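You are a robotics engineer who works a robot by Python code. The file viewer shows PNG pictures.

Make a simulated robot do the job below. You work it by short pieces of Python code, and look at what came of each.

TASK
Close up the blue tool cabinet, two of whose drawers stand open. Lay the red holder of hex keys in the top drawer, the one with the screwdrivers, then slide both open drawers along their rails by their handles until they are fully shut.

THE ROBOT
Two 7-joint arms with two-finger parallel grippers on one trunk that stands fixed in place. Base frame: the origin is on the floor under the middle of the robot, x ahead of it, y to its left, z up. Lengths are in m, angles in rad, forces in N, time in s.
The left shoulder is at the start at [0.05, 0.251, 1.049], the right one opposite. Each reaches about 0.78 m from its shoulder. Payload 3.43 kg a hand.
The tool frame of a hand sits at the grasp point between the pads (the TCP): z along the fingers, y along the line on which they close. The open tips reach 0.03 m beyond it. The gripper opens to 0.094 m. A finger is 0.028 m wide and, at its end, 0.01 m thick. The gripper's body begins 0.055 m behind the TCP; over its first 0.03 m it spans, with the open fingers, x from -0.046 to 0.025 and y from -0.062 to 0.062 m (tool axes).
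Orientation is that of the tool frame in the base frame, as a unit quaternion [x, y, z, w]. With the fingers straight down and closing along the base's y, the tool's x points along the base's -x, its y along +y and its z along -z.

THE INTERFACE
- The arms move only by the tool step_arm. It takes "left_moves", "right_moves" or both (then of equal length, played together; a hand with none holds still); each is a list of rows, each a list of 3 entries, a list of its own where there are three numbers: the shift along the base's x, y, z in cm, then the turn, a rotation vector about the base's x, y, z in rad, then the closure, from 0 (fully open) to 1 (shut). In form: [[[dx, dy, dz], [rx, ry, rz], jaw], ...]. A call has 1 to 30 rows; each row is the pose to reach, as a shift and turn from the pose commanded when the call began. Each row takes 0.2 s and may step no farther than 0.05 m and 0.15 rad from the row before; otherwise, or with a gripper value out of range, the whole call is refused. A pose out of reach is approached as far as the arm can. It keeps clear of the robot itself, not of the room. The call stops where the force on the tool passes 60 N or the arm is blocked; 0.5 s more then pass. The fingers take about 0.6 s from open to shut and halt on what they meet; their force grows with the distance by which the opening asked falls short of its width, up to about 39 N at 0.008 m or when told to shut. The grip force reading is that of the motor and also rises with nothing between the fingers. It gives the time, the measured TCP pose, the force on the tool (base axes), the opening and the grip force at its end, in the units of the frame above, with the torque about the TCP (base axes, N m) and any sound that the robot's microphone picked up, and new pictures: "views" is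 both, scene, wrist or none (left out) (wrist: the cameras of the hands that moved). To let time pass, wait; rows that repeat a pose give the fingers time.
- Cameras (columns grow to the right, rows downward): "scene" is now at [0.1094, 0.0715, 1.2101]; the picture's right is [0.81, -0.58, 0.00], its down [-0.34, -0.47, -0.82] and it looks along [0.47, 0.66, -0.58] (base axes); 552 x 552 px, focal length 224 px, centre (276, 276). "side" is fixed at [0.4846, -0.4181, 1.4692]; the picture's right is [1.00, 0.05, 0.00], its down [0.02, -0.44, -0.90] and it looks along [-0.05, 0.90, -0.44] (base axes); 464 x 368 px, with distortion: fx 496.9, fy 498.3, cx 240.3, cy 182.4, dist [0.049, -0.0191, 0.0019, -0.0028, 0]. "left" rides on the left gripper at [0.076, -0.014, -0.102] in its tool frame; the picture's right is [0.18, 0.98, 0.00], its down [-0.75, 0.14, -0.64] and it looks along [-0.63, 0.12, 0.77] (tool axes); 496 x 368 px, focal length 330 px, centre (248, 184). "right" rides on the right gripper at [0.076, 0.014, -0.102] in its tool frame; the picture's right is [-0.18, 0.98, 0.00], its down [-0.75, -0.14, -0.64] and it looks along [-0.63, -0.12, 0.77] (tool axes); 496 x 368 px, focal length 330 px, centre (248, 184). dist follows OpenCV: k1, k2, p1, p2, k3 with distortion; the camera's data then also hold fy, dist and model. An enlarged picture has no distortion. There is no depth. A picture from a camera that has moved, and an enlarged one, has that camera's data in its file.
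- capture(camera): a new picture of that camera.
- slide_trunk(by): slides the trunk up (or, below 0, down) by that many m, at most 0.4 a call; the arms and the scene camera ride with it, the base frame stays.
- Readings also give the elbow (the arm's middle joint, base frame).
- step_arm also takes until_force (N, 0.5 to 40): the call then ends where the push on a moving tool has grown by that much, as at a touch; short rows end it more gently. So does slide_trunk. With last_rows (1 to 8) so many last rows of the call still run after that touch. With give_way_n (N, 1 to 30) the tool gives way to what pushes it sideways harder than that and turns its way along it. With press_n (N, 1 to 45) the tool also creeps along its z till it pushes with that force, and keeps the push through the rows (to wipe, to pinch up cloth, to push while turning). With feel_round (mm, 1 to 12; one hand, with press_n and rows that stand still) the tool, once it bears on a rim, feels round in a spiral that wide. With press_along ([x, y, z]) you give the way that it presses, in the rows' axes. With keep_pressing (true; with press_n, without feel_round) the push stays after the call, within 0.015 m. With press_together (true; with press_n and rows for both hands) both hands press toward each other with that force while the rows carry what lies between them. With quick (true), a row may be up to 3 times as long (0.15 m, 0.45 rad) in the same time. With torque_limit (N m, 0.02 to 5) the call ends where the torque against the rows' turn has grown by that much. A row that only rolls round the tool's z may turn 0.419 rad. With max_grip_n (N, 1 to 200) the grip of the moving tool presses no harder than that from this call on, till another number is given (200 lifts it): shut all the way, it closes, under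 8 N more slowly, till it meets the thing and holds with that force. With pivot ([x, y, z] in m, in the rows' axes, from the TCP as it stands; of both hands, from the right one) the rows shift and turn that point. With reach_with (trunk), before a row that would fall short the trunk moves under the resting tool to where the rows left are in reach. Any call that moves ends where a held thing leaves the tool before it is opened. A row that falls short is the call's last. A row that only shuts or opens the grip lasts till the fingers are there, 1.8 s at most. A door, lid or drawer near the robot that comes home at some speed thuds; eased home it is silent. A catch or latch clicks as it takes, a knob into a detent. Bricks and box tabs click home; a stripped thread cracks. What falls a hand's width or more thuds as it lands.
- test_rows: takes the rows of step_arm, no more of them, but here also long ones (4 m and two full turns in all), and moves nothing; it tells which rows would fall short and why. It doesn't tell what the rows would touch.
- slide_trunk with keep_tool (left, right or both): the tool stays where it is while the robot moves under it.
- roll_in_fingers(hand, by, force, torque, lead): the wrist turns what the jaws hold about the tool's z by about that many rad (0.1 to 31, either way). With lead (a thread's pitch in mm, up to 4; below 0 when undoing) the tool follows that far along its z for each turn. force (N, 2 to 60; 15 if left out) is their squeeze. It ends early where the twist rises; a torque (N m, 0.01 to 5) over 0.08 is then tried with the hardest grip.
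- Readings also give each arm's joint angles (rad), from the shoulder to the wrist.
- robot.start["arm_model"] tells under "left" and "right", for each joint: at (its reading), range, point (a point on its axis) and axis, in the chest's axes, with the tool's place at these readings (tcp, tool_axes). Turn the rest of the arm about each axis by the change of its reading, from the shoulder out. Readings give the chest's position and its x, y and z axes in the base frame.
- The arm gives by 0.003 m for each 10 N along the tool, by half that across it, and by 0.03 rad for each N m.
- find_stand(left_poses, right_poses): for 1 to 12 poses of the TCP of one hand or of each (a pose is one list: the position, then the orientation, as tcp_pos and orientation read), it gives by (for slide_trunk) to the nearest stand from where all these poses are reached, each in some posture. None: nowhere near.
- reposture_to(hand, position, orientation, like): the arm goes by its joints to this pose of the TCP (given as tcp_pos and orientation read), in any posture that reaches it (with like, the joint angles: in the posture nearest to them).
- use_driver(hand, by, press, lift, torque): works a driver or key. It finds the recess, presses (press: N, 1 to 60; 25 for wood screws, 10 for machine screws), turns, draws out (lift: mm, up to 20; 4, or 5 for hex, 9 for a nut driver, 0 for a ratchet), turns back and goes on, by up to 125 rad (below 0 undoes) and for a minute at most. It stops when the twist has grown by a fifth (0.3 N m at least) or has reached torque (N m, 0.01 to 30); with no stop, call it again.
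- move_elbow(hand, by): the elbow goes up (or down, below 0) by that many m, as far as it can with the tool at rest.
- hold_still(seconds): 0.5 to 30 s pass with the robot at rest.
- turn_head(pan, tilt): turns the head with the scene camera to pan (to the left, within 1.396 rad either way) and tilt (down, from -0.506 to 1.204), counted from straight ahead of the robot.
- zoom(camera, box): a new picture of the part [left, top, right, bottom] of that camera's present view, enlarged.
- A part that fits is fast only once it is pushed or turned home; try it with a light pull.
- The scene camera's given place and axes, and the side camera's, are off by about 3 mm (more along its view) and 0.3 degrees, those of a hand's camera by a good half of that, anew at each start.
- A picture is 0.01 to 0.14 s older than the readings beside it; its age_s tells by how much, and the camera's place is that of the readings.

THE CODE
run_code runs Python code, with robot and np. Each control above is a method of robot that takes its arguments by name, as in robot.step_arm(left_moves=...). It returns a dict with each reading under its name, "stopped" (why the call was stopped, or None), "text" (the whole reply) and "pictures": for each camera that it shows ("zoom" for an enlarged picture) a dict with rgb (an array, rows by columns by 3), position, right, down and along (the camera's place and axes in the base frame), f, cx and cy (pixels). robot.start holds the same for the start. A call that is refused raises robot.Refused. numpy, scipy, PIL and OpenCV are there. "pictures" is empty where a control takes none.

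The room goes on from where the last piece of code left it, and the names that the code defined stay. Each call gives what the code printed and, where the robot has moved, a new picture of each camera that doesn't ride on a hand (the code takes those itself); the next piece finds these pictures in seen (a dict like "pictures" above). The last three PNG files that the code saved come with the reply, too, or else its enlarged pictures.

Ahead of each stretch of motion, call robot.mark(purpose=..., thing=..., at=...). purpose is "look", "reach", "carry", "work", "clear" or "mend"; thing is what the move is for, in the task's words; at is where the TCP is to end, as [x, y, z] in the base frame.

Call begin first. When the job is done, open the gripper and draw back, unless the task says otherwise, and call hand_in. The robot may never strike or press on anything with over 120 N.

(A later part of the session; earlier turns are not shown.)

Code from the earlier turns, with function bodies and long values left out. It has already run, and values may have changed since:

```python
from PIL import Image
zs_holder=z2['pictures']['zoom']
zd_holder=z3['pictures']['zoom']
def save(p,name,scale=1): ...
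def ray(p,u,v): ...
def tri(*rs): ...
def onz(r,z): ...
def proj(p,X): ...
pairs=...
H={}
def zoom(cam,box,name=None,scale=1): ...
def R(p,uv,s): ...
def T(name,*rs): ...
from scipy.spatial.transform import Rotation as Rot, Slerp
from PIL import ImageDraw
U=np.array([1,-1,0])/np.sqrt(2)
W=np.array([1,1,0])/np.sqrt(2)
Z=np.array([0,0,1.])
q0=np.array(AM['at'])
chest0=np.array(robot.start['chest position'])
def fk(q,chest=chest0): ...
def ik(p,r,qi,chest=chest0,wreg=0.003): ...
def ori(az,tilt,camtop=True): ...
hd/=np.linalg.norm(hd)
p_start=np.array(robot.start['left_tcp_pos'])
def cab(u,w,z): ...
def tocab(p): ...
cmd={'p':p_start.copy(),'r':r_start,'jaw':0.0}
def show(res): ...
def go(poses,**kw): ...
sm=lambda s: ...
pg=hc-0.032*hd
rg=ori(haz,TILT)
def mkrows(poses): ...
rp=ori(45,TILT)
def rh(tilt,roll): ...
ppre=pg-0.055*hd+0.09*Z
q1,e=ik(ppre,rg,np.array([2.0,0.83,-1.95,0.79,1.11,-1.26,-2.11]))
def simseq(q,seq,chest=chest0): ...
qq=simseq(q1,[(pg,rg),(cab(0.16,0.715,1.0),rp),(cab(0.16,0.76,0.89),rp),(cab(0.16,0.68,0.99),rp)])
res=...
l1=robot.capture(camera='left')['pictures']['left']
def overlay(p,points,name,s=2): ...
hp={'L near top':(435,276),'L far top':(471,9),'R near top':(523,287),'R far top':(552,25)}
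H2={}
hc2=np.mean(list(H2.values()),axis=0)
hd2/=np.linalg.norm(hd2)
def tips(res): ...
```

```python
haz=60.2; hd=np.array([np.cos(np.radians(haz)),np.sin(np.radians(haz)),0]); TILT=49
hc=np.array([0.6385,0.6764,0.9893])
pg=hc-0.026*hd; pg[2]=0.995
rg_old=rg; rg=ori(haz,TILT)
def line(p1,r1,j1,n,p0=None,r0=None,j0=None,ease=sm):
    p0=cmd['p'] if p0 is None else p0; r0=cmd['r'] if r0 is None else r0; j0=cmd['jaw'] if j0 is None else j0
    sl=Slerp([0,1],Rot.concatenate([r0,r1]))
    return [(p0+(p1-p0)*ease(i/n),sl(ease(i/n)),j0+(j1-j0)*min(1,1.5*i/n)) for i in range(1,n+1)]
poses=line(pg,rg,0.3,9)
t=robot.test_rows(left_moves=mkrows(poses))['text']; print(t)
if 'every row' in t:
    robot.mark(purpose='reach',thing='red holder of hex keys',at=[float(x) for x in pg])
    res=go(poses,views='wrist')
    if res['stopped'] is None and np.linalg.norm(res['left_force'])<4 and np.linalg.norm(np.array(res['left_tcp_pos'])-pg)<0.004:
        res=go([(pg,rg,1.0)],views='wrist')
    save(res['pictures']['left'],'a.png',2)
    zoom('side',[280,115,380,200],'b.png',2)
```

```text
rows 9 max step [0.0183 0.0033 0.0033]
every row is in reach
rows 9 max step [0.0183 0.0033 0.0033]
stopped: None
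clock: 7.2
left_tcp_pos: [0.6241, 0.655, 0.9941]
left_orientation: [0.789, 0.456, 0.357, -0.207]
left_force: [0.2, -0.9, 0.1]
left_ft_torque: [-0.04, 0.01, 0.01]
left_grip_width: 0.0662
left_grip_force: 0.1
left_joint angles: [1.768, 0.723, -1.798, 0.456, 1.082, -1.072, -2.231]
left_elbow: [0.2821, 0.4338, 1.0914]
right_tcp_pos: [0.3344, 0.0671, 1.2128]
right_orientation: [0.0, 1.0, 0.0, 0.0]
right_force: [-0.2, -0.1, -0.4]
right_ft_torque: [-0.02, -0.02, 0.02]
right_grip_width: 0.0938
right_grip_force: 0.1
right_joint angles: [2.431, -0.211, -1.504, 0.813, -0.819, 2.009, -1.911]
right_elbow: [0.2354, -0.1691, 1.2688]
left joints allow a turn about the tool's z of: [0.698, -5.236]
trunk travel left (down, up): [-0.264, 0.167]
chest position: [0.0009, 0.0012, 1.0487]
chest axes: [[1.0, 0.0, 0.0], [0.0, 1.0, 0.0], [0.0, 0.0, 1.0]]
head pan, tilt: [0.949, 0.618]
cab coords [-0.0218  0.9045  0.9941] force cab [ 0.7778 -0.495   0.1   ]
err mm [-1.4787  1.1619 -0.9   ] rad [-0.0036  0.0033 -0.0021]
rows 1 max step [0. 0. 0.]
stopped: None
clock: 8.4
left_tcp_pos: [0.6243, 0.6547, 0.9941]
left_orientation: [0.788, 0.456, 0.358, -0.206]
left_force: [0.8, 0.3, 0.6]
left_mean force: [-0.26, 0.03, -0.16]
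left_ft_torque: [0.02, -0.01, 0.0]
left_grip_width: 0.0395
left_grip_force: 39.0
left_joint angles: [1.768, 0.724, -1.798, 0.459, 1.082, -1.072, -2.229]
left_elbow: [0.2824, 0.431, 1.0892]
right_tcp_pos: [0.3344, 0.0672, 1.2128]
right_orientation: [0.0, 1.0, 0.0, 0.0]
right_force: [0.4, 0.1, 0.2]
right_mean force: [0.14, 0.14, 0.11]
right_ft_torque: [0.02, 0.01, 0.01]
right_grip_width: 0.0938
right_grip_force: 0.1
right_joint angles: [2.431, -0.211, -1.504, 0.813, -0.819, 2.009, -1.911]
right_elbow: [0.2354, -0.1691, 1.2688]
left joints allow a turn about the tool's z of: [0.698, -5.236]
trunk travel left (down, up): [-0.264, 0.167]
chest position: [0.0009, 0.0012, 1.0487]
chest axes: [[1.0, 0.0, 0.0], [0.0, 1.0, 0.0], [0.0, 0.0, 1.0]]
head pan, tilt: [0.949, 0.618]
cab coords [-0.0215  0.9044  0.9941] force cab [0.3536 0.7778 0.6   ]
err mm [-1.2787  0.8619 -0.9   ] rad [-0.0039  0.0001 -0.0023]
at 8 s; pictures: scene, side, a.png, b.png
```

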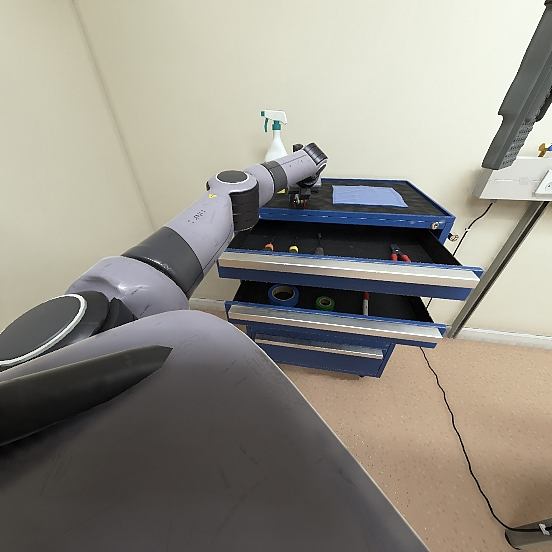

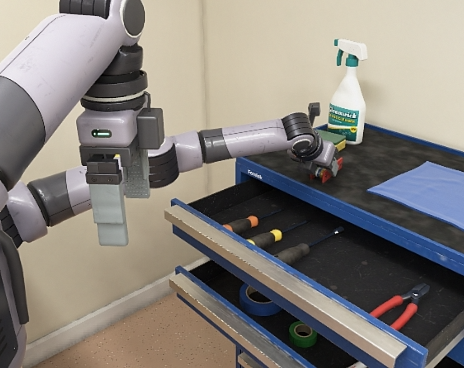

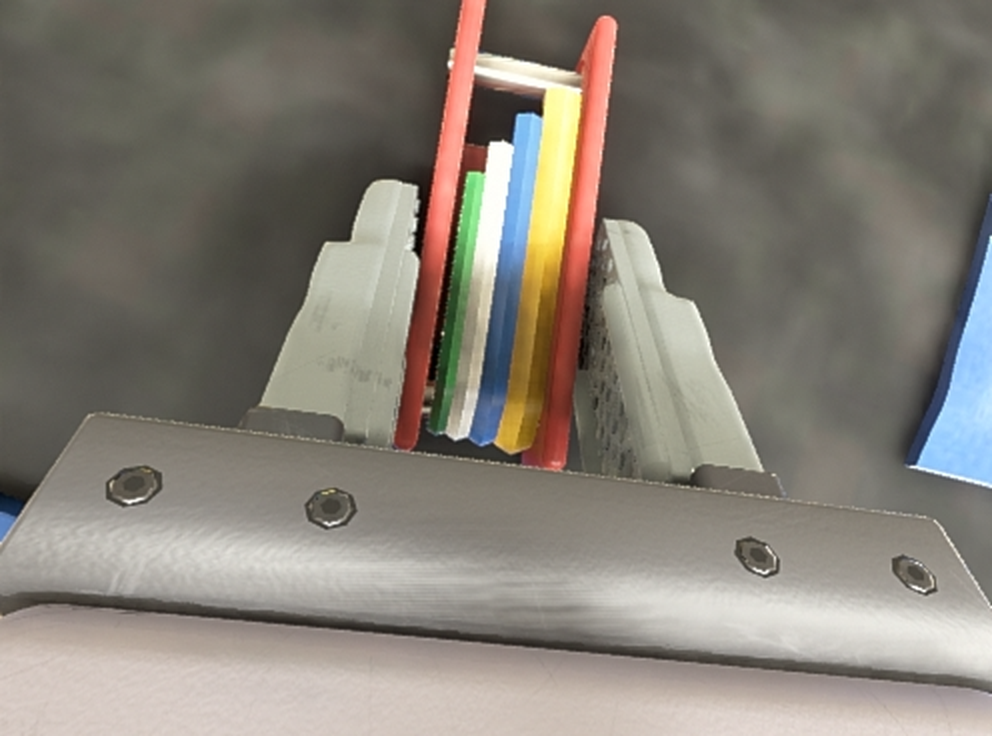

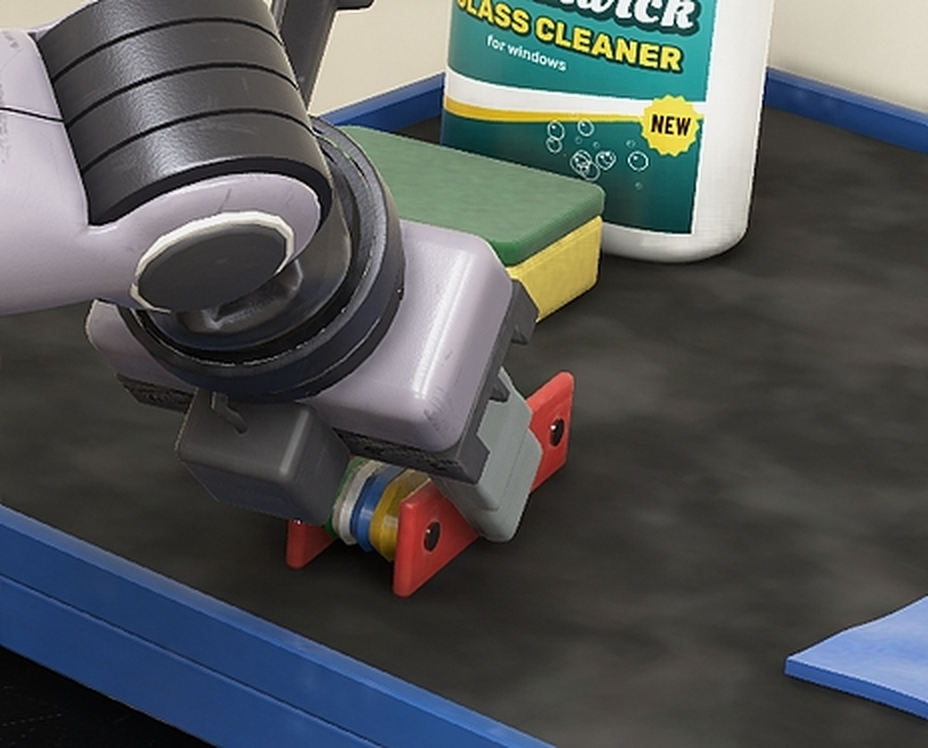

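```python
from scipy.interpolate import CubicSpline
l_grip=res['pictures']['left']
def bez(ctrl,s):
    c=[np.array(x,float) for x in ctrl]
    while len(c)>1: c=[a+(b-a)*s for a,b in zip(c[:-1],c[1:])]
    return c[0]
pplace=cab(0.165,0.765,0.889)
robot.mark(purpose='carry',thing='red holder of hex keys',at=[float(x) for x in pplace])
plift=pg+0.042*Z-0.025*hd
poses=[(bez([pg,pg+0.03*Z,plift],sm(i/5)),rg,1.0) for i in range(1,6)]
res=go(poses,views='wrist')
save(res['pictures']['left'],'a.png',2)
zoom('side',[275,100,375,185],'b.png',2);
```

```text
rows 5 max step [0.0145 0.     0.    ]
stopped: None
clock: 9.9
left_tcp_pos: [0.6118, 0.6317, 1.0371]
left_orientation: [0.789, 0.456, 0.357, -0.206]
left_force: [-0.3, -0.1, -2.1]
left_ft_torque: [-0.03, 0.04, 0.02]
left_grip_width: 0.0395
left_grip_force: 39.2
left_joint angles: [1.908, 0.799, -1.873, 0.689, 1.07, -1.204, -2.143]
left_elbow: [0.2611, 0.4501, 1.1169]
right_tcp_pos: [0.3346, 0.0675, 1.2127]
right_orientation: [0.0, 1.0, 0.0, 0.0]
right_force: [-0.4, 0.3, 0.0]
right_ft_torque: [0.0, 0.01, -0.01]
right_grip_width: 0.0938
right_grip_force: 0.0
right_joint angles: [2.431, -0.211, -1.504, 0.813, -0.819, 2.009, -1.911]
right_elbow: [0.2354, -0.1691, 1.2688]
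left joints allow a turn about the tool's z of: [0.873, -5.236]
trunk travel left (down, up): [-0.264, 0.167]
chest position: [0.0011, 0.0015, 1.0487]
chest axes: [[1.0, 0.0, -0.0002], [0.0, 1.0, -0.0003], [0.0002, 0.0003, 1.0]]
head pan, tilt: [0.949, 0.618]
cab coords [-0.0141  0.8793  1.0371] force cab [-0.1414 -0.2828 -2.1   ]
err mm [-1.3543 -0.444   0.1   ] rad [-0.0052  0.0024 -0.0028]
at 10 s; pictures: scene, side, a.png, b.png
```

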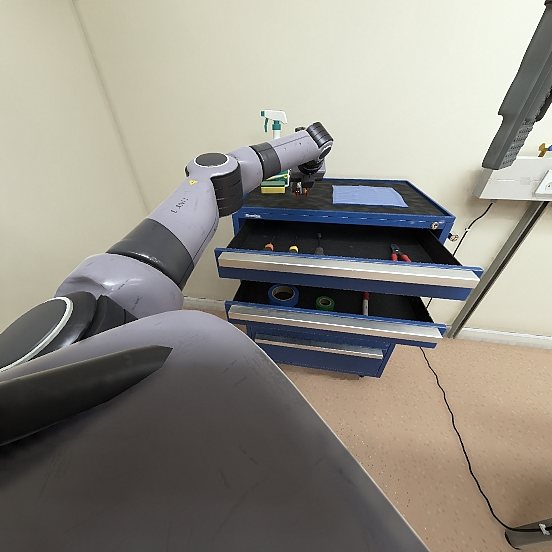

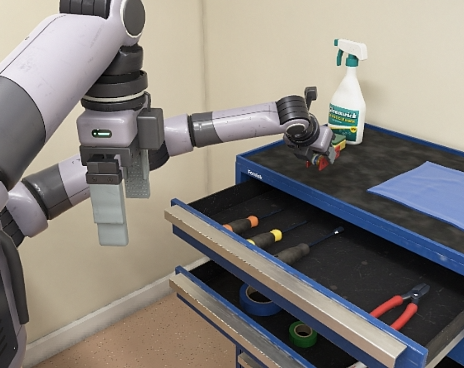

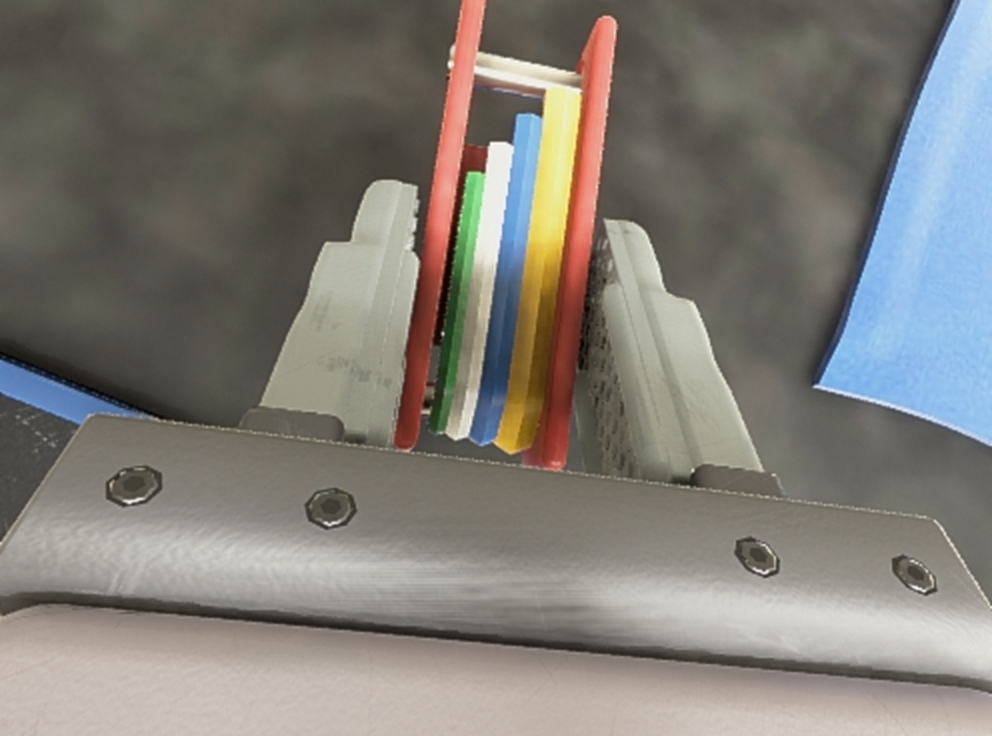

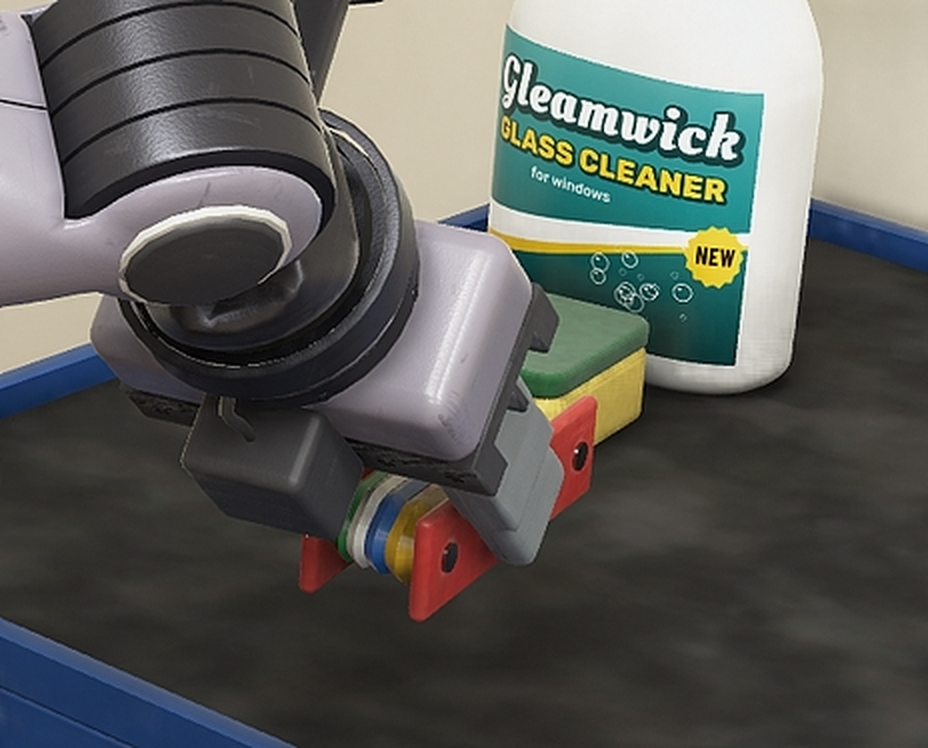

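```python
def boxpts(lo,hi,d=0.005):
    g=[np.linspace(a,b,max(2,int(abs(b-a)/d)+1)) for a,b in zip(lo,hi)]
    G=np.stack(np.meshgrid(*g,indexing='ij'),-1); m=np.ones(G.shape[:3],bool); m[1:-1,1:-1,1:-1]=False
    return G[m]
def cyl(rad,z0,z1): return np.array([[rad*np.cos(a),rad*np.sin(a),z] for a in np.linspace(0,6.283,24) for z in np.linspace(z0,z1,20)])
def handpts(wd):
    w=wd/2
    return {'fingers':np.r_[boxpts([-0.014,w,-0.055],[0.014,w+0.014,0.03]),boxpts([-0.014,-w-0.014,-0.055],[0.014,-w,0.03])],
     'body':boxpts([-0.027,-0.062,-0.105],[0.027,0.062,-0.05]),'motor':boxpts([-0.047,-0.022,-0.105],[-0.02,0.022,-0.055]),
     'wrist':cyl(0.038,-0.23,-0.105),'cam':boxpts([0.03,-0.04,-0.135],[0.1,0.015,-0.085])}
pG=np.array([0.6243,0.6547,0.9941]); hl=np.cross(Z,hd)
hold=boxpts([-0.053,-0.02,-0.028],[0.053,0.02,0.003]); hold=rg.inv().apply(hc+hold[:,:1]*hd+hold[:,1:2]*hl+hold[:,2:]*Z-pG)
obst={'top':([-0.24,0.820,0.934],[0.44,1.3,0.971]),'panel':([-0.215,0.604,0.844],[0.415,0.621,0.933]),'handle':([-0.19,0.569,0.906],[0.39,0.606,0.931]),
 'driver':([0.04,0.63,0.855],[0.08,0.89,0.89]),'pliers':([0.25,0.63,0.855],[0.35,0.85,0.875])}
def clear(poses,parts,obst):
    best={}
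    for i,(p,r,j) in enumerate(poses):
        for n,pt in parts.items():
            X=p+r.apply(pt);C=np.c_[X@U,X@W,X[:,2]]
            for o,(lo,hi) in obst.items():
                d=np.linalg.norm(np.maximum(0,np.maximum(np.array(lo)-C,C-np.array(hi))),axis=1).min()
                if d<best.get((n,o),(9,))[0]: best[(n,o)]=(round(float(d),3),i)
    print(sorted(best.items(),key=lambda kv:kv[1])[:7])
from scipy.interpolate import PchipInterpolator
def through(keys):
    # keys: (row, pos, rot, jaw); starts at the commanded pose
    ks=[(0,cmd['p'],cmd['r'],cmd['jaw'])]+keys
    t=[-1]+[k[0] for k in ks]+[ks[-1][0]+1]; pad=lambda a:[a[0]]+a+[a[-1]]
    fp=PchipInterpolator(t,pad([tocab(k[1]) for k in ks])); fr=PchipInterpolator(t,pad([(k[2]*cmd['r'].inv()).as_rotvec() for k in ks]))
    return [(cab(*fp(i)),Rot.from_rotvec(fr(i))*cmd['r'],float(np.interp(i,t,pad([k[3] for k in ks])))) for i in range(1,ks[-1][0]+1)]
rp=ori(45,TILT)
poses=through([(5,cab(0.09,0.77,1.036),ori(51,TILT),1),(9,cab(0.157,0.717,1.0),rp,1),(12,cab(0.165,0.72,0.945),rp,1),(17,cab(0.165,0.762,0.897),rp,1)])
for p,r,j in poses: print(tocab(p))
parts=handpts(0.04); parts['holder']=hold
clear(poses+[(cab(0.165,0.762,0.886),rp,1)],parts,obst)
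print(robot.test_rows(left_moves=mkrows(poses+[(cab(0.165,0.762,0.882),rp,1)]))['text'])
```

```text
[-0.0056  0.8717  1.037 ]
[0.0141 0.8495 1.0368]
[0.0403 0.8207 1.0366]
[0.0674 0.792  1.0364]
[0.09  0.77  1.036]
[0.11   0.7525 1.0324]
[0.1305 0.7353 1.0239]
[0.1475 0.7222 1.0125]
[0.157 0.717 1.   ]
[0.1611 0.7174 0.9832]
[0.1639 0.7185 0.9623]
[0.165 0.72  0.945]
[0.165  0.7254 0.9317]
[0.165  0.736  0.9188]
[0.165  0.748  0.9077]
[0.165  0.7579 0.8999]
[0.165 0.762 0.897]
[(('holder', 'top'), (0.016, 12)), (('motor', 'panel'), (0.018, 13)), (('wrist', 'panel'), (0.019, 17)), (('body', 'driver'), (0.024, 17)), (('motor', 'handle'), (0.029, 13)), (('wrist', 'handle'), (0.031, 17)), (('body', 'pliers'), (0.033, 17))]
rows 18 max step [0.0395 0.0421 0.0421]
every row is in reach
at 10 s; pictures: scene, side
```

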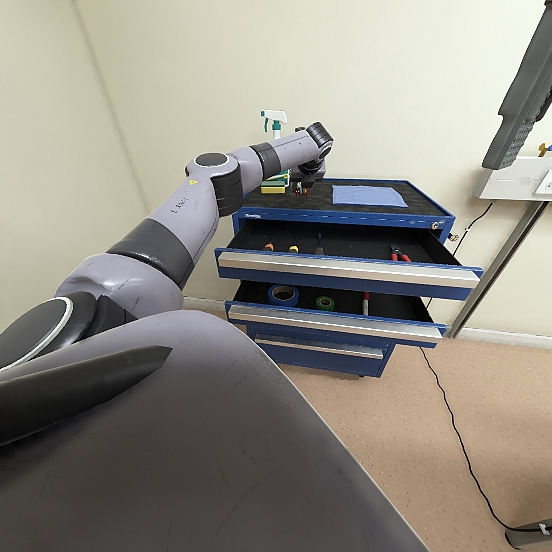

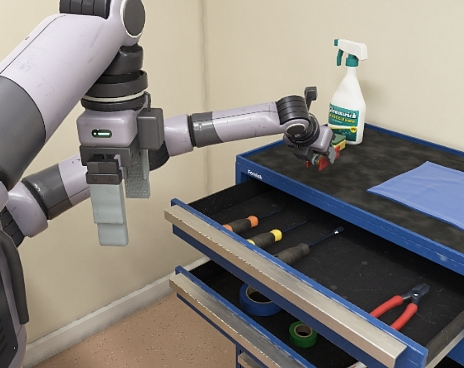

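```python
pplace=cab(0.165,0.762,0.888)
robot.mark(purpose='carry',thing='red holder of hex keys',at=[float(x) for x in pplace])
res=go(poses)
if res['stopped'] is None and np.linalg.norm(np.array(res['left_force'])-[0,0,-1.7])<3:
    res=go([(cab(0.165,0.762,z),rp,1) for z in np.arange(0.895,0.8805,-0.002)],until_force=2.5)
save(robot.capture(camera='left')['pictures']['left'],'a.png',2)
zoom('side',[250,170,440,330],'b.png',2);
```

```text
rows 17 max step [0.0395 0.0421 0.0421]
stopped: None
clock: 13.7
left_tcp_pos: [0.6562, 0.4208, 0.8963]
left_orientation: [0.84, 0.35, 0.382, -0.159]
left_force: [0.3, 0.1, -2.9]
left_ft_torque: [-0.04, 0.04, 0.03]
left_grip_width: 0.0395
left_grip_force: 38.7
left_joint angles: [1.7, 0.688, -1.908, 1.173, 0.892, -1.194, -1.641]
left_elbow: [0.2892, 0.4245, 1.0735]
right_tcp_pos: [0.3346, 0.0673, 1.2127]
right_orientation: [0.0, 1.0, 0.0, 0.0]
right_force: [-0.6, 0.1, -0.6]
right_ft_torque: [-0.02, -0.01, -0.03]
right_grip_width: 0.0938
right_grip_force: 0.1
right_joint angles: [2.431, -0.209, -1.504, 0.817, -0.819, 2.007, -1.909]
right_elbow: [0.2364, -0.1709, 1.2694]
left joints allow a turn about the tool's z of: [1.396, -5.76]
trunk travel left (down, up): [-0.264, 0.167]
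chest position: [0.0006, -0.0002, 1.0498]
chest axes: [[1.0, 0.0, -0.0002], [0.0, 1.0, -0.0002], [0.0002, 0.0002, 1.0]]
head pan, tilt: [0.949, 0.618]
cab coords [0.1665 0.7616 0.8963] force cab [ 0.1414  0.2828 -2.9   ]
err mm [ 0.712  -1.3427 -0.7   ] rad [-0.0014  0.001   0.0041]
rows 8 max step [0.002 0.    0.   ]
stopped: stopped in row 8 (left hand): the force on the tool changed by as much as was asked; the commanded pose now lies on the row's line, as far along as the tool got
clock: 15.7
left_tcp_pos: [0.6549, 0.4222, 0.887]
left_orientation: [0.84, 0.349, 0.383, -0.158]
left_force: [-0.9, 0.6, -1.7]
left_ft_torque: [-0.04, 0.04, 0.02]
left_grip_width: 0.0395
left_grip_force: 39.0
left_joint angles: [1.679, 0.688, -1.908, 1.168, 0.88, -1.178, -1.628]
left_elbow: [0.2923, 0.4268, 1.0695]
right_tcp_pos: [0.3346, 0.0672, 1.2127]
right_orientation: [0.0, 1.0, 0.0, 0.0]
right_force: [-0.3, -0.1, -0.4]
right_ft_torque: [-0.05, -0.01, 0.0]
right_grip_width: 0.0938
right_grip_force: 0.0
right_joint angles: [2.431, -0.209, -1.504, 0.817, -0.819, 2.007, -1.911]
right_elbow: [0.2364, -0.1709, 1.2694]
left joints allow a turn about the tool's z of: [1.396, -5.76]
trunk travel left (down, up): [-0.265, 0.167]
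chest position: [0.0005, -0.0002, 1.0497]
chest axes: [[1.0, 0.0, -0.0002], [0.0, 1.0, -0.0001], [0.0002, 0.0001, 1.0]]
head pan, tilt: [0.949, 0.618]
stopped in row 8 (left hand): the force on the tool changed by as much as was asked; the commanded pose now lies on the row's line, as far along as the tool got
cab coords [0.1645 0.7616 0.887 ] force cab [-1.0607 -0.2121 -1.7   ]
err mm [-0.588   0.0573  6.    ] rad [-0.0016 -0.0011  0.0013]
at 16 s; pictures: scene, side, a.png, b.png
```

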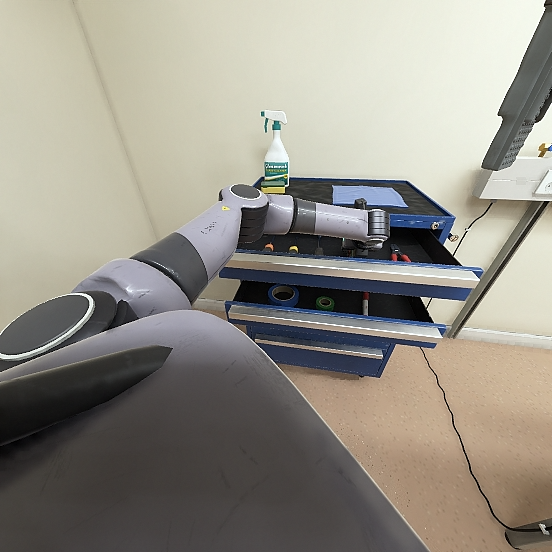

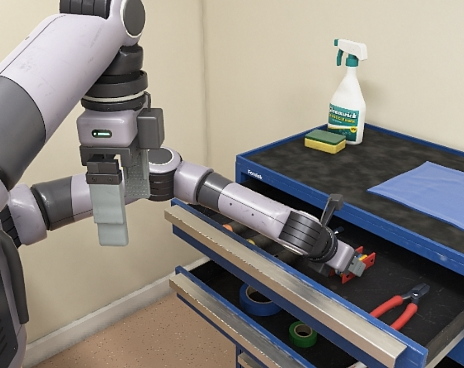

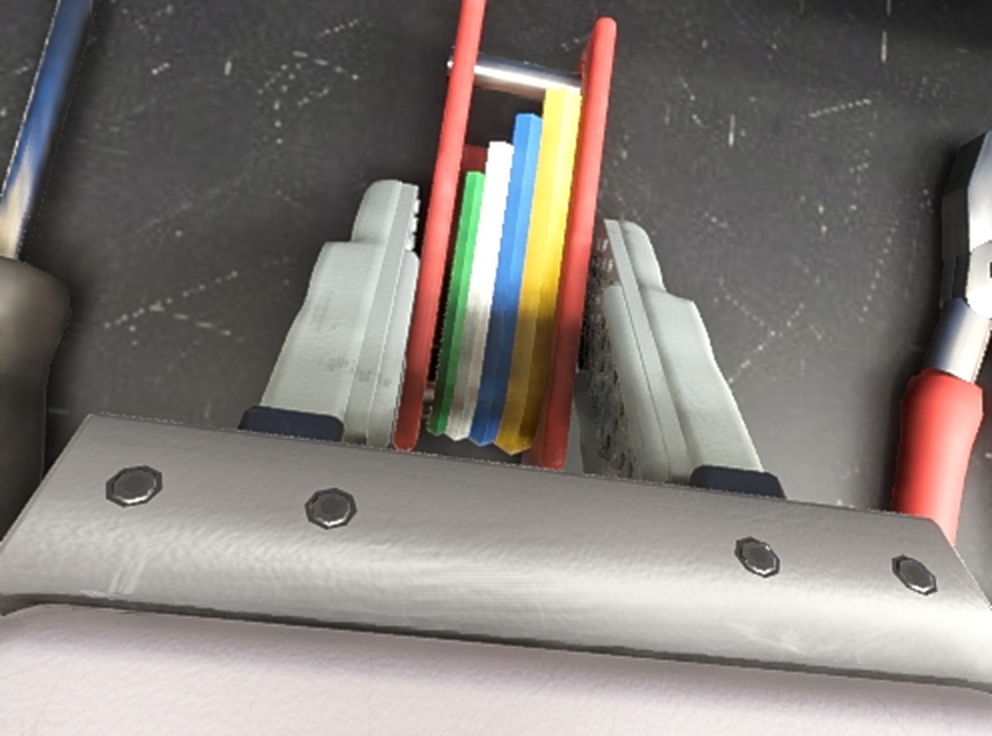

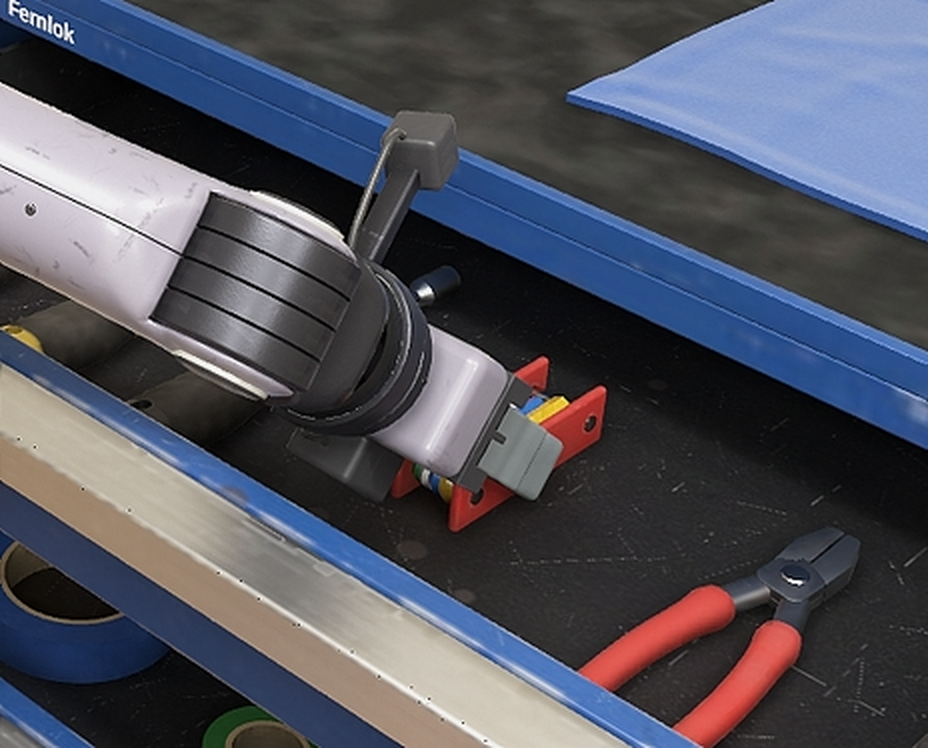

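```python
cmd['p']=cab(0.165,0.762,0.887)
def rh(az,tilt,roll): return ori(az,tilt)*Rot.from_rotvec([0,0,np.radians(roll)])
import io,contextlib
def quiet(poses):
    with contextlib.redirect_stdout(io.StringIO()): return mkrows(poses)
for roll in (90,-90):
  for az in (45,30,20):
    for u in (0.16,0.1,0.03):
      r=rh(az,90,roll)
      ex=[(cab(0.165,0.70,0.98),rp,0.35),(cab(u,0.52,1.0),r,0.35),(cab(u,0.52,0.918),r,0.35),(cab(u,0.56,0.918),r,0.35),(cab(u,0.785,0.918),r,0.4),(cab(u,0.52,0.83),r,0.4),(cab(u,0.52,0.732),r,0.4),(cab(u,0.785,0.732),r,0.4)]
      print(roll,az,u,robot.test_rows(left_moves=quiet(ex))['text'][:260])
```

```text
90 45 0.16 left hand would fall short: row 6, 7 (row 6: joint 3, 6 at its end (1 is at the shoulder); short by 0.011 m and 0.0 rad; another posture of the arm reaches the last pose; with reach_with the robot looks for a place from which the rows are in reach)
90 45 0.1 left hand would fall short: row 3, 4, 6, 7 (row 3: joint 3, 6 at its end (1 is at the shoulder); short by 0.06 m and 0.0 rad; another posture of the arm reaches the last pose; with reach_with the robot looks for a place from which the rows are in reach)
90 45 0.03 left hand would fall short: row 2, 3, 4, 5 (row 2: joint 3, 6 at its end (1 is at the shoulder); short by 0.029 m and 0.209 rad; another posture of the arm reaches the last pose; with reach_with the robot looks for a place from which the rows are in reach)
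90 30 0.16 every row is in reach
90 30 0.1 every row is in reach
90 30 0.03 left hand would fall short: row 2, 3 (row 2: joint 4 at its end (1 is at the shoulder); short by 0.032 m and 0.262 rad; another posture of the arm reaches the last pose; with reach_with the robot looks for a place from which the rows are in reach)
90 20 0.16 every row is in reach
90 20 0.1 every row is in reach
90 20 0.03 left hand would fall short: row 2, 3 (row 2: joint 4 at its end (1 is at the shoulder); short by 0.044 m and 0.367 rad; another posture of the arm reaches the last pose; with reach_with the robot looks for a place from which the rows are in reach)
-90 45 0.16 left hand would fall short: row 6, 7 (row 6: joint 3, 6 at its end (1 is at the shoulder); short by 0.011 m and 0.0 rad; another posture of the arm reaches the last pose; with reach_with the robot looks for a place from which the rows are in reach)
-90 45 0.1 every row is in reach
-90 45 0.03 left hand would fall short: row 2 (row 2: joint 4 at its end (1 is at the shoulder); short by 0.008 m and 0.052 rad; another posture of the arm reaches the last pose; with reach_with the robot looks for a place from which the rows are in reach)
-90 30 0.16 every row is in reach
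-90 30 0.1 every row is in reach
-90 30 0.03 left hand would fall short: row 2, 3 (row 2: joint 4 at its end (1 is at the shoulder); short by 0.047 m and 0.332 rad; another posture of the arm reaches the last pose; with reach_with the robot looks for a place from which the rows are in reach)
-90 20 0.16 every row is in reach
-90 20 0.1 left hand would fall short: row 2 (row 2: joint 4 at its end (1 is at the shoulder); short by 0.006 m and 0.035 rad; another posture of the arm reaches the last pose; with reach_with the robot looks for a place from which the rows are in reach)
-90 20 0.03 left hand would fall short: row 2, 3 (row 2: joint 4 at its end (1 is at the shoulder); short by 0.053 m and 0.384 rad; another posture of the arm reaches the last pose; with reach_with the robot looks for a place from which the rows are in reach)
at 16 s; pictures: scene, side
```

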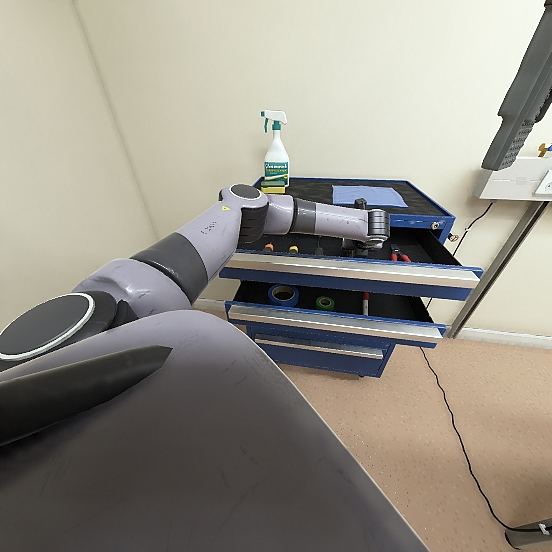

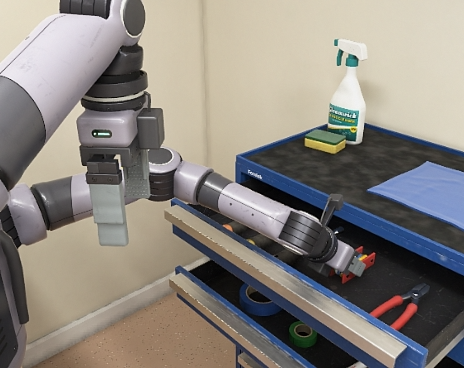

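```python
rH=rh(28,90,90); UH=0.14; JO=0.35
sl=Slerp([0,1],Rot.concatenate([rp,rH])); print((rH*rp.inv()).magnitude())
jaw_keep=cmd['jaw']; cmd['jaw']=JO
poses=through([(4,cab(0.165,0.725,0.945),rp,JO),(8,cab(0.163,0.655,0.995),sl(0.24),JO),(13,cab(0.152,0.55,0.99),sl(0.65),JO),(16,cab(0.143,0.518,0.955),sl(0.89),JO),(19,cab(UH,0.518,0.9185),rH,JO)])
cmd['jaw']=jaw_keep
obst['holder']=([0.146,0.735,0.855],[0.184,0.842,0.885])
parts=handpts(0.061)
clear(poses,parts,obst)
print(robot.test_rows(left_moves=mkrows(poses+[(cab(UH,0.563,0.918),rH,JO),(cab(UH,0.79,0.918),rH,0.4),(cab(UH,0.72,0.918),rH,0.4),(cab(UH,0.518,0.82),rH,0.4),(cab(UH,0.518,0.732),rH,0.4),(cab(UH,0.79,0.732),rH,0.4)]))['text'])
q=np.array(res['left_joint angles'])
for i,(p,r,j) in enumerate(poses):
    q,e=ik(p,r,q)
    if i%2==0: print(i,tocab(p),q.round(2),round(e,4),tocab(fk(q)[2][3]).round(2),tocab(fk(q)[2][5]).round(2))
```

```text
1.8080564260398995
[(('fingers', 'handle'), (0.009, 12)), (('fingers', 'holder'), (0.011, 0)), (('fingers', 'panel'), (0.012, 10)), (('motor', 'panel'), (0.021, 1)), (('wrist', 'panel'), (0.023, 0)), (('body', 'driver'), (0.028, 0)), (('wrist', 'handle'), (0.034, 0))]
rows 25 max step [0.272  0.1573 0.1573]
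every row is in reach
0 [0.165  0.7585 0.8935] [ 1.7   0.7  -1.91  1.2   0.88 -1.2  -1.62] 0.0 [-0.1   0.51  1.07] [0.17 0.62 1.02]
2 [0.165  0.7376 0.9284] [ 1.77  0.73 -1.89  1.31  0.9  -1.3  -1.62] 0.0 [-0.11  0.51  1.09] [0.17 0.59 1.05]
4 [0.1648 0.7108 0.9604] [ 1.85  0.74 -1.89  1.43  0.91 -1.41 -1.62] 0.0 [-0.12  0.51  1.11] [0.17 0.56 1.08]
6 [0.1638 0.6744 0.9897] [ 1.94  0.73 -1.95  1.6   0.85 -1.55 -1.72] 0.0 [-0.12  0.5   1.13] [0.17 0.52 1.09]
8 [0.1618 0.6341 0.9948] [ 1.99  0.7  -2.03  1.78  0.78 -1.67 -1.79] 0.0 [-0.11  0.5   1.14] [0.17 0.46 1.08]
10 [0.1573 0.5877 0.9932] [ 2.04  0.64 -2.12  1.97  0.7  -1.8  -1.87] 0.0 [-0.1   0.49  1.15] [0.16 0.41 1.05]
12 [0.152 0.55  0.99 ] [ 2.08  0.57 -2.23  2.12  0.63 -1.9  -1.97] 0.0 [-0.08  0.48  1.16] [0.14 0.36 1.03]
14 [0.1454 0.5232 0.9689] [ 2.08  0.49 -2.38  2.24  0.52 -1.96 -2.05] 0.0 [-0.06  0.48  1.17] [0.11 0.34 0.98]
16 [0.1416 0.518  0.9402] [ 2.04  0.42 -2.52  2.26  0.41 -1.97 -2.1 ] 0.0 [-0.04  0.47  1.16] [0.09 0.33 0.94]
18 [0.14   0.518  0.9185] [ 1.97  0.42 -2.57  2.25  0.3  -1.99 -2.16] 0.0 [-0.04  0.48  1.14] [0.08 0.34 0.92]
at 16 s; pictures: scene, side
```

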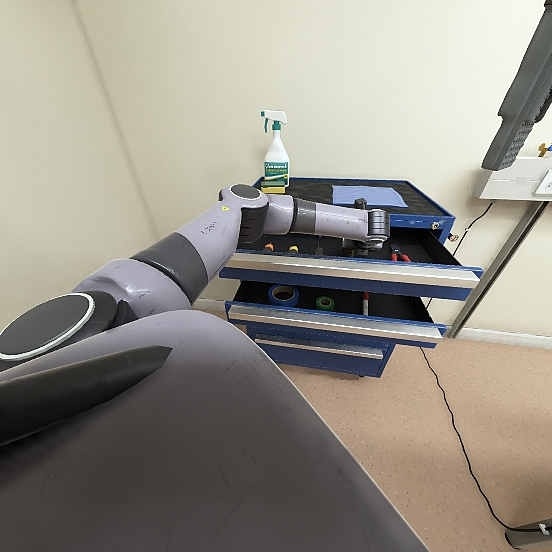

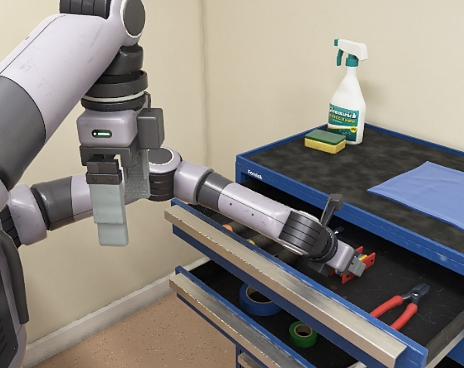

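```python
UH=0.15
ptop=cab(0.164,0.675,1.0)
robot.mark(purpose='clear',thing='red holder of hex keys',at=[float(x) for x in ptop])
res=go([(cmd['p'].copy(),rp,JO)])
assert res['left_grip_width']>0.055
pa=through([(3,cab(0.165,0.727,0.942),rp,JO),(6,ptop,sl(0.12),JO)])
clear(pa,parts,obst)
res=go(pa,views='wrist'); l_after=res['pictures']['left']; save(l_after,'a.png',2)
assert res['stopped'] is None
pb=through([(5,cab(0.158,0.585,1.012),sl(0.48),JO),(8,cab(0.154,0.535,0.995),sl(0.70),JO),(11,cab(0.151,0.517,0.95),sl(0.91),JO),(14,cab(UH,0.518,0.9185),rH,JO)])
clear(pb,parts,obst)
t=robot.test_rows(left_moves=mkrows(pb))['text']; print(t)
if 'every row' in t:
    robot.mark(purpose='reach',thing='handle of the top drawer',at=[float(x) for x in cab(UH,0.563,0.9185)])
    res=go(pb,views='wrist'); l2=res['pictures']['left']
    overlay(l2,[cab(u,w,z) for u in np.arange(0.0,0.3,0.02) for w,z in [(0.5705,0.9295),(0.5705,0.907),(0.605,0.8445)]],'b.png')
    zoom('side',[220,170,464,368],'c.png',2)
```

```text
rows 1 max step [0 0 0]
stopped: None
clock: 16.4
left_tcp_pos: [0.6546, 0.4217, 0.8871]
left_orientation: [0.84, 0.349, 0.383, -0.158]
left_force: [-1.1, 0.3, -0.5]
left_mean force: [-0.05, 0.01, -0.7]
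left_ft_torque: [-0.01, -0.02, -0.03]
left_grip_width: 0.0608
left_grip_force: 0.0
left_joint angles: [1.679, 0.688, -1.908, 1.171, 0.878, -1.18, -1.627]
left_elbow: [0.2923, 0.4268, 1.0695]
right_tcp_pos: [0.3344, 0.0672, 1.2128]
right_orientation: [0.0, 1.0, 0.001, 0.0]
right_force: [1.0, 0.7, 0.2]
right_mean force: [-0.09, 0.0, 0.26]
right_ft_torque: [0.02, -0.01, -0.02]
right_grip_width: 0.0938
right_grip_force: 0.0
right_joint angles: [2.431, -0.209, -1.504, 0.817, -0.819, 2.007, -1.909]
right_elbow: [0.2364, -0.1709, 1.2694]
left joints allow a turn about the tool's z of: [1.396, -5.76]
trunk travel left (down, up): [-0.265, 0.167]
chest position: [0.0004, -0.0003, 1.0498]
chest axes: [[1.0, 0.0, 0.0], [0.0, 1.0, 0.0], [0.0, 0.0, 1.0]]
head pan, tilt: [0.949, 0.618]
cab coords [0.1647 0.7611 0.8871] force cab [-0.9899 -0.5657 -0.5   ]
err mm [-0.888  -0.4427  0.1   ] rad [-0.0016 -0.0011  0.0013]
[(('fingers', 'holder'), (0.011, 0)), (('motor', 'panel'), (0.022, 1)), (('wrist', 'panel'), (0.024, 0)), (('body', 'driver'), (0.03, 0)), (('motor', 'handle'), (0.034, 1)), (('wrist', 'handle'), (0.035, 0)), (('fingers', 'driver'), (0.04, 0))]
rows 6 max step [0.0323 0.1045 0.1045]
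stopped: None
clock: 18.0
left_tcp_pos: [0.5936, 0.3616, 0.9979]
left_orientation: [0.847, 0.264, 0.4, -0.229]
left_force: [0.3, -0.8, -0.3]
left_ft_torque: [0.03, 0.01, -0.01]
left_grip_width: 0.0608
left_grip_force: 0.1
left_joint angles: [1.944, 0.733, -1.916, 1.576, 0.888, -1.548, -1.696]
left_elbow: [0.2687, 0.4338, 1.1278]
right_tcp_pos: [0.3345, 0.067, 1.2127]
right_orientation: [0.0, 1.0, 0.001, 0.0]
right_force: [0.3, -0.2, -0.1]
right_ft_torque: [0.03, 0.01, -0.03]
right_grip_width: 0.0938
right_grip_force: 0.1
right_joint angles: [2.431, -0.211, -1.504, 0.815, -0.819, 2.009, -1.911]
right_elbow: [0.2367, -0.1705, 1.2669]
left joints allow a turn about the tool's z of: [1.396, -6.109]
trunk travel left (down, up): [-0.265, 0.167]
chest position: [0.0005, -0.0003, 1.0495]
chest axes: [[1.0, 0.0, -0.0001], [0.0, 1.0, 0.0001], [0.0001, -0.0001, 1.0]]
head pan, tilt: [0.949, 0.618]
cab coords [0.164  0.6754 0.9979] force cab [ 0.7778 -0.3536 -0.3   ]
err mm [ 0.3374  0.2684 -2.1   ] rad [ 0.0051 -0.0015 -0.0033]
[(('fingers', 'handle'), (0.018, 7)), (('fingers', 'panel'), (0.031, 4)), (('body', 'handle'), (0.051, 2)), (('motor', 'handle'), (0.056, 2)), (('motor', 'panel'), (0.058, 0)), (('body', 'panel'), (0.059, 1)), (('fingers', 'holder'), (0.097, 0))]
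rows 14 max step [0.0239 0.1719 0.1719]
every row is in reach
rows 14 max step [0.0239 0.1719 0.1719]
Traceback (most recent call last):
  File "code22", line 16, in <module>
    res=go(pb,views='wrist'); l2=res['pictures']['left']
  File "code10", line 18, in go
    res=robot.step_arm(left_moves=mkrows(poses),**kw)
Refused: row 3 steps farther than a row can; nothing moved
at 18 s; pictures: scene, side, a.png
```

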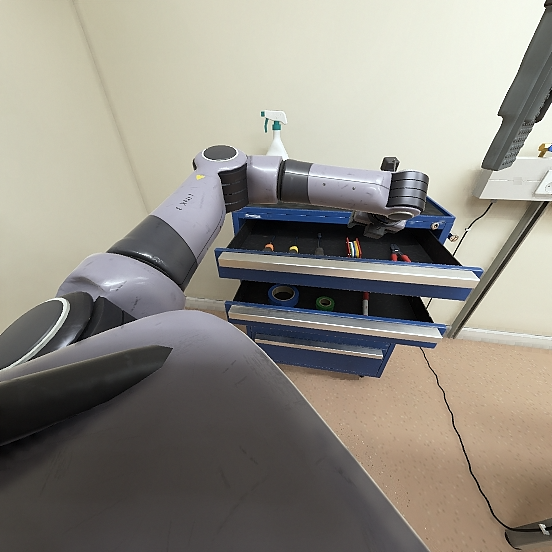

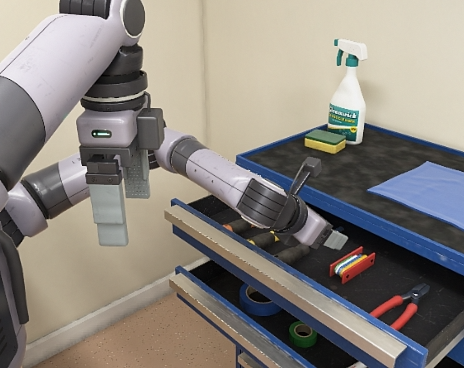

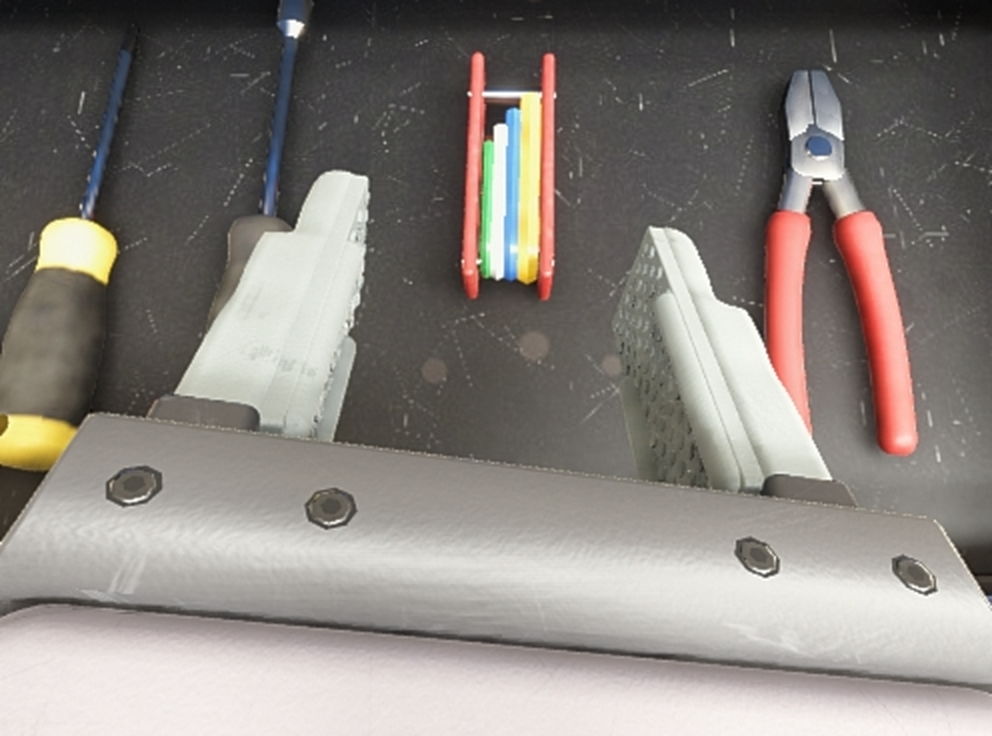

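```python
pb=through([(6,cab(0.158,0.585,1.012),sl(0.48),JO),(9,cab(0.154,0.535,0.997),sl(0.70),JO),(12,cab(0.151,0.517,0.95),sl(0.90),JO),(15,cab(UH,0.518,0.9185),rH,JO)])
clear(pb,parts,obst)
t=robot.test_rows(left_moves=mkrows(pb))['text']; print(t)
if 'every row' in t:
    robot.mark(purpose='reach',thing='handle of the top drawer',at=[float(x) for x in cab(UH,0.563,0.9185)])
    res=go(pb,views='wrist'); l2=res['pictures']['left']
    overlay(l2,[cab(u,w,z) for u in np.arange(0.0,0.3,0.02) for w,z in [(0.5705,0.9295),(0.5705,0.907),(0.605,0.8445)]],'b.png')
    zoom('side',[220,170,464,368],'c.png',2)
```

```text
[(('fingers', 'handle'), (0.019, 9)), (('fingers', 'panel'), (0.031, 5)), (('body', 'handle'), (0.051, 3)), (('motor', 'handle'), (0.056, 2)), (('motor', 'panel'), (0.058, 0)), (('body', 'panel'), (0.059, 1)), (('fingers', 'holder'), (0.096, 0))]
rows 15 max step [0.0199 0.144  0.144 ]
every row is in reach
rows 15 max step [0.0199 0.144  0.144 ]
stopped: None
clock: 21.4
left_tcp_pos: [0.4747, 0.2587, 0.9176]
left_orientation: [-0.605, 0.364, -0.362, 0.608]
left_force: [0.3, 0.2, 0.3]
left_ft_torque: [-0.01, -0.01, 0.01]
left_grip_width: 0.0608
left_grip_force: 0.2
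left_joint angles: [1.97, 0.38, -2.562, 2.213, 0.332, -1.969, -2.157]
left_elbow: [0.3139, 0.3502, 1.1407]
right_tcp_pos: [0.3344, 0.0673, 1.2127]
right_orientation: [0.0, 1.0, 0.0, 0.0]
right_force: [0.0, 0.1, -0.1]
right_ft_torque: [0.02, 0.01, 0.0]
right_grip_width: 0.0938
right_grip_force: 0.0
right_joint angles: [2.433, -0.213, -1.504, 0.812, -0.819, 2.011, -1.913]
right_elbow: [0.2374, -0.1694, 1.268]
left joints allow a turn about the tool's z of: [0.698, -5.411]
trunk travel left (down, up): [-0.265, 0.167]
chest position: [-0.0004, 0.0008, 1.0498]
chest axes: [[1.0, 0.0, 0.0], [0.0, 1.0, -0.0002], [0.0, 0.0002, 1.0]]
head pan, tilt: [0.949, 0.618]
cab coords [0.1527 0.5186 0.9176] force cab [0.0707 0.3536 0.3   ]
err mm [ 2.3527 -1.5153 -0.9   ] rad [0.0051 0.0002 0.0034]
at 21 s; pictures: scene, side, b.png, c.png
```

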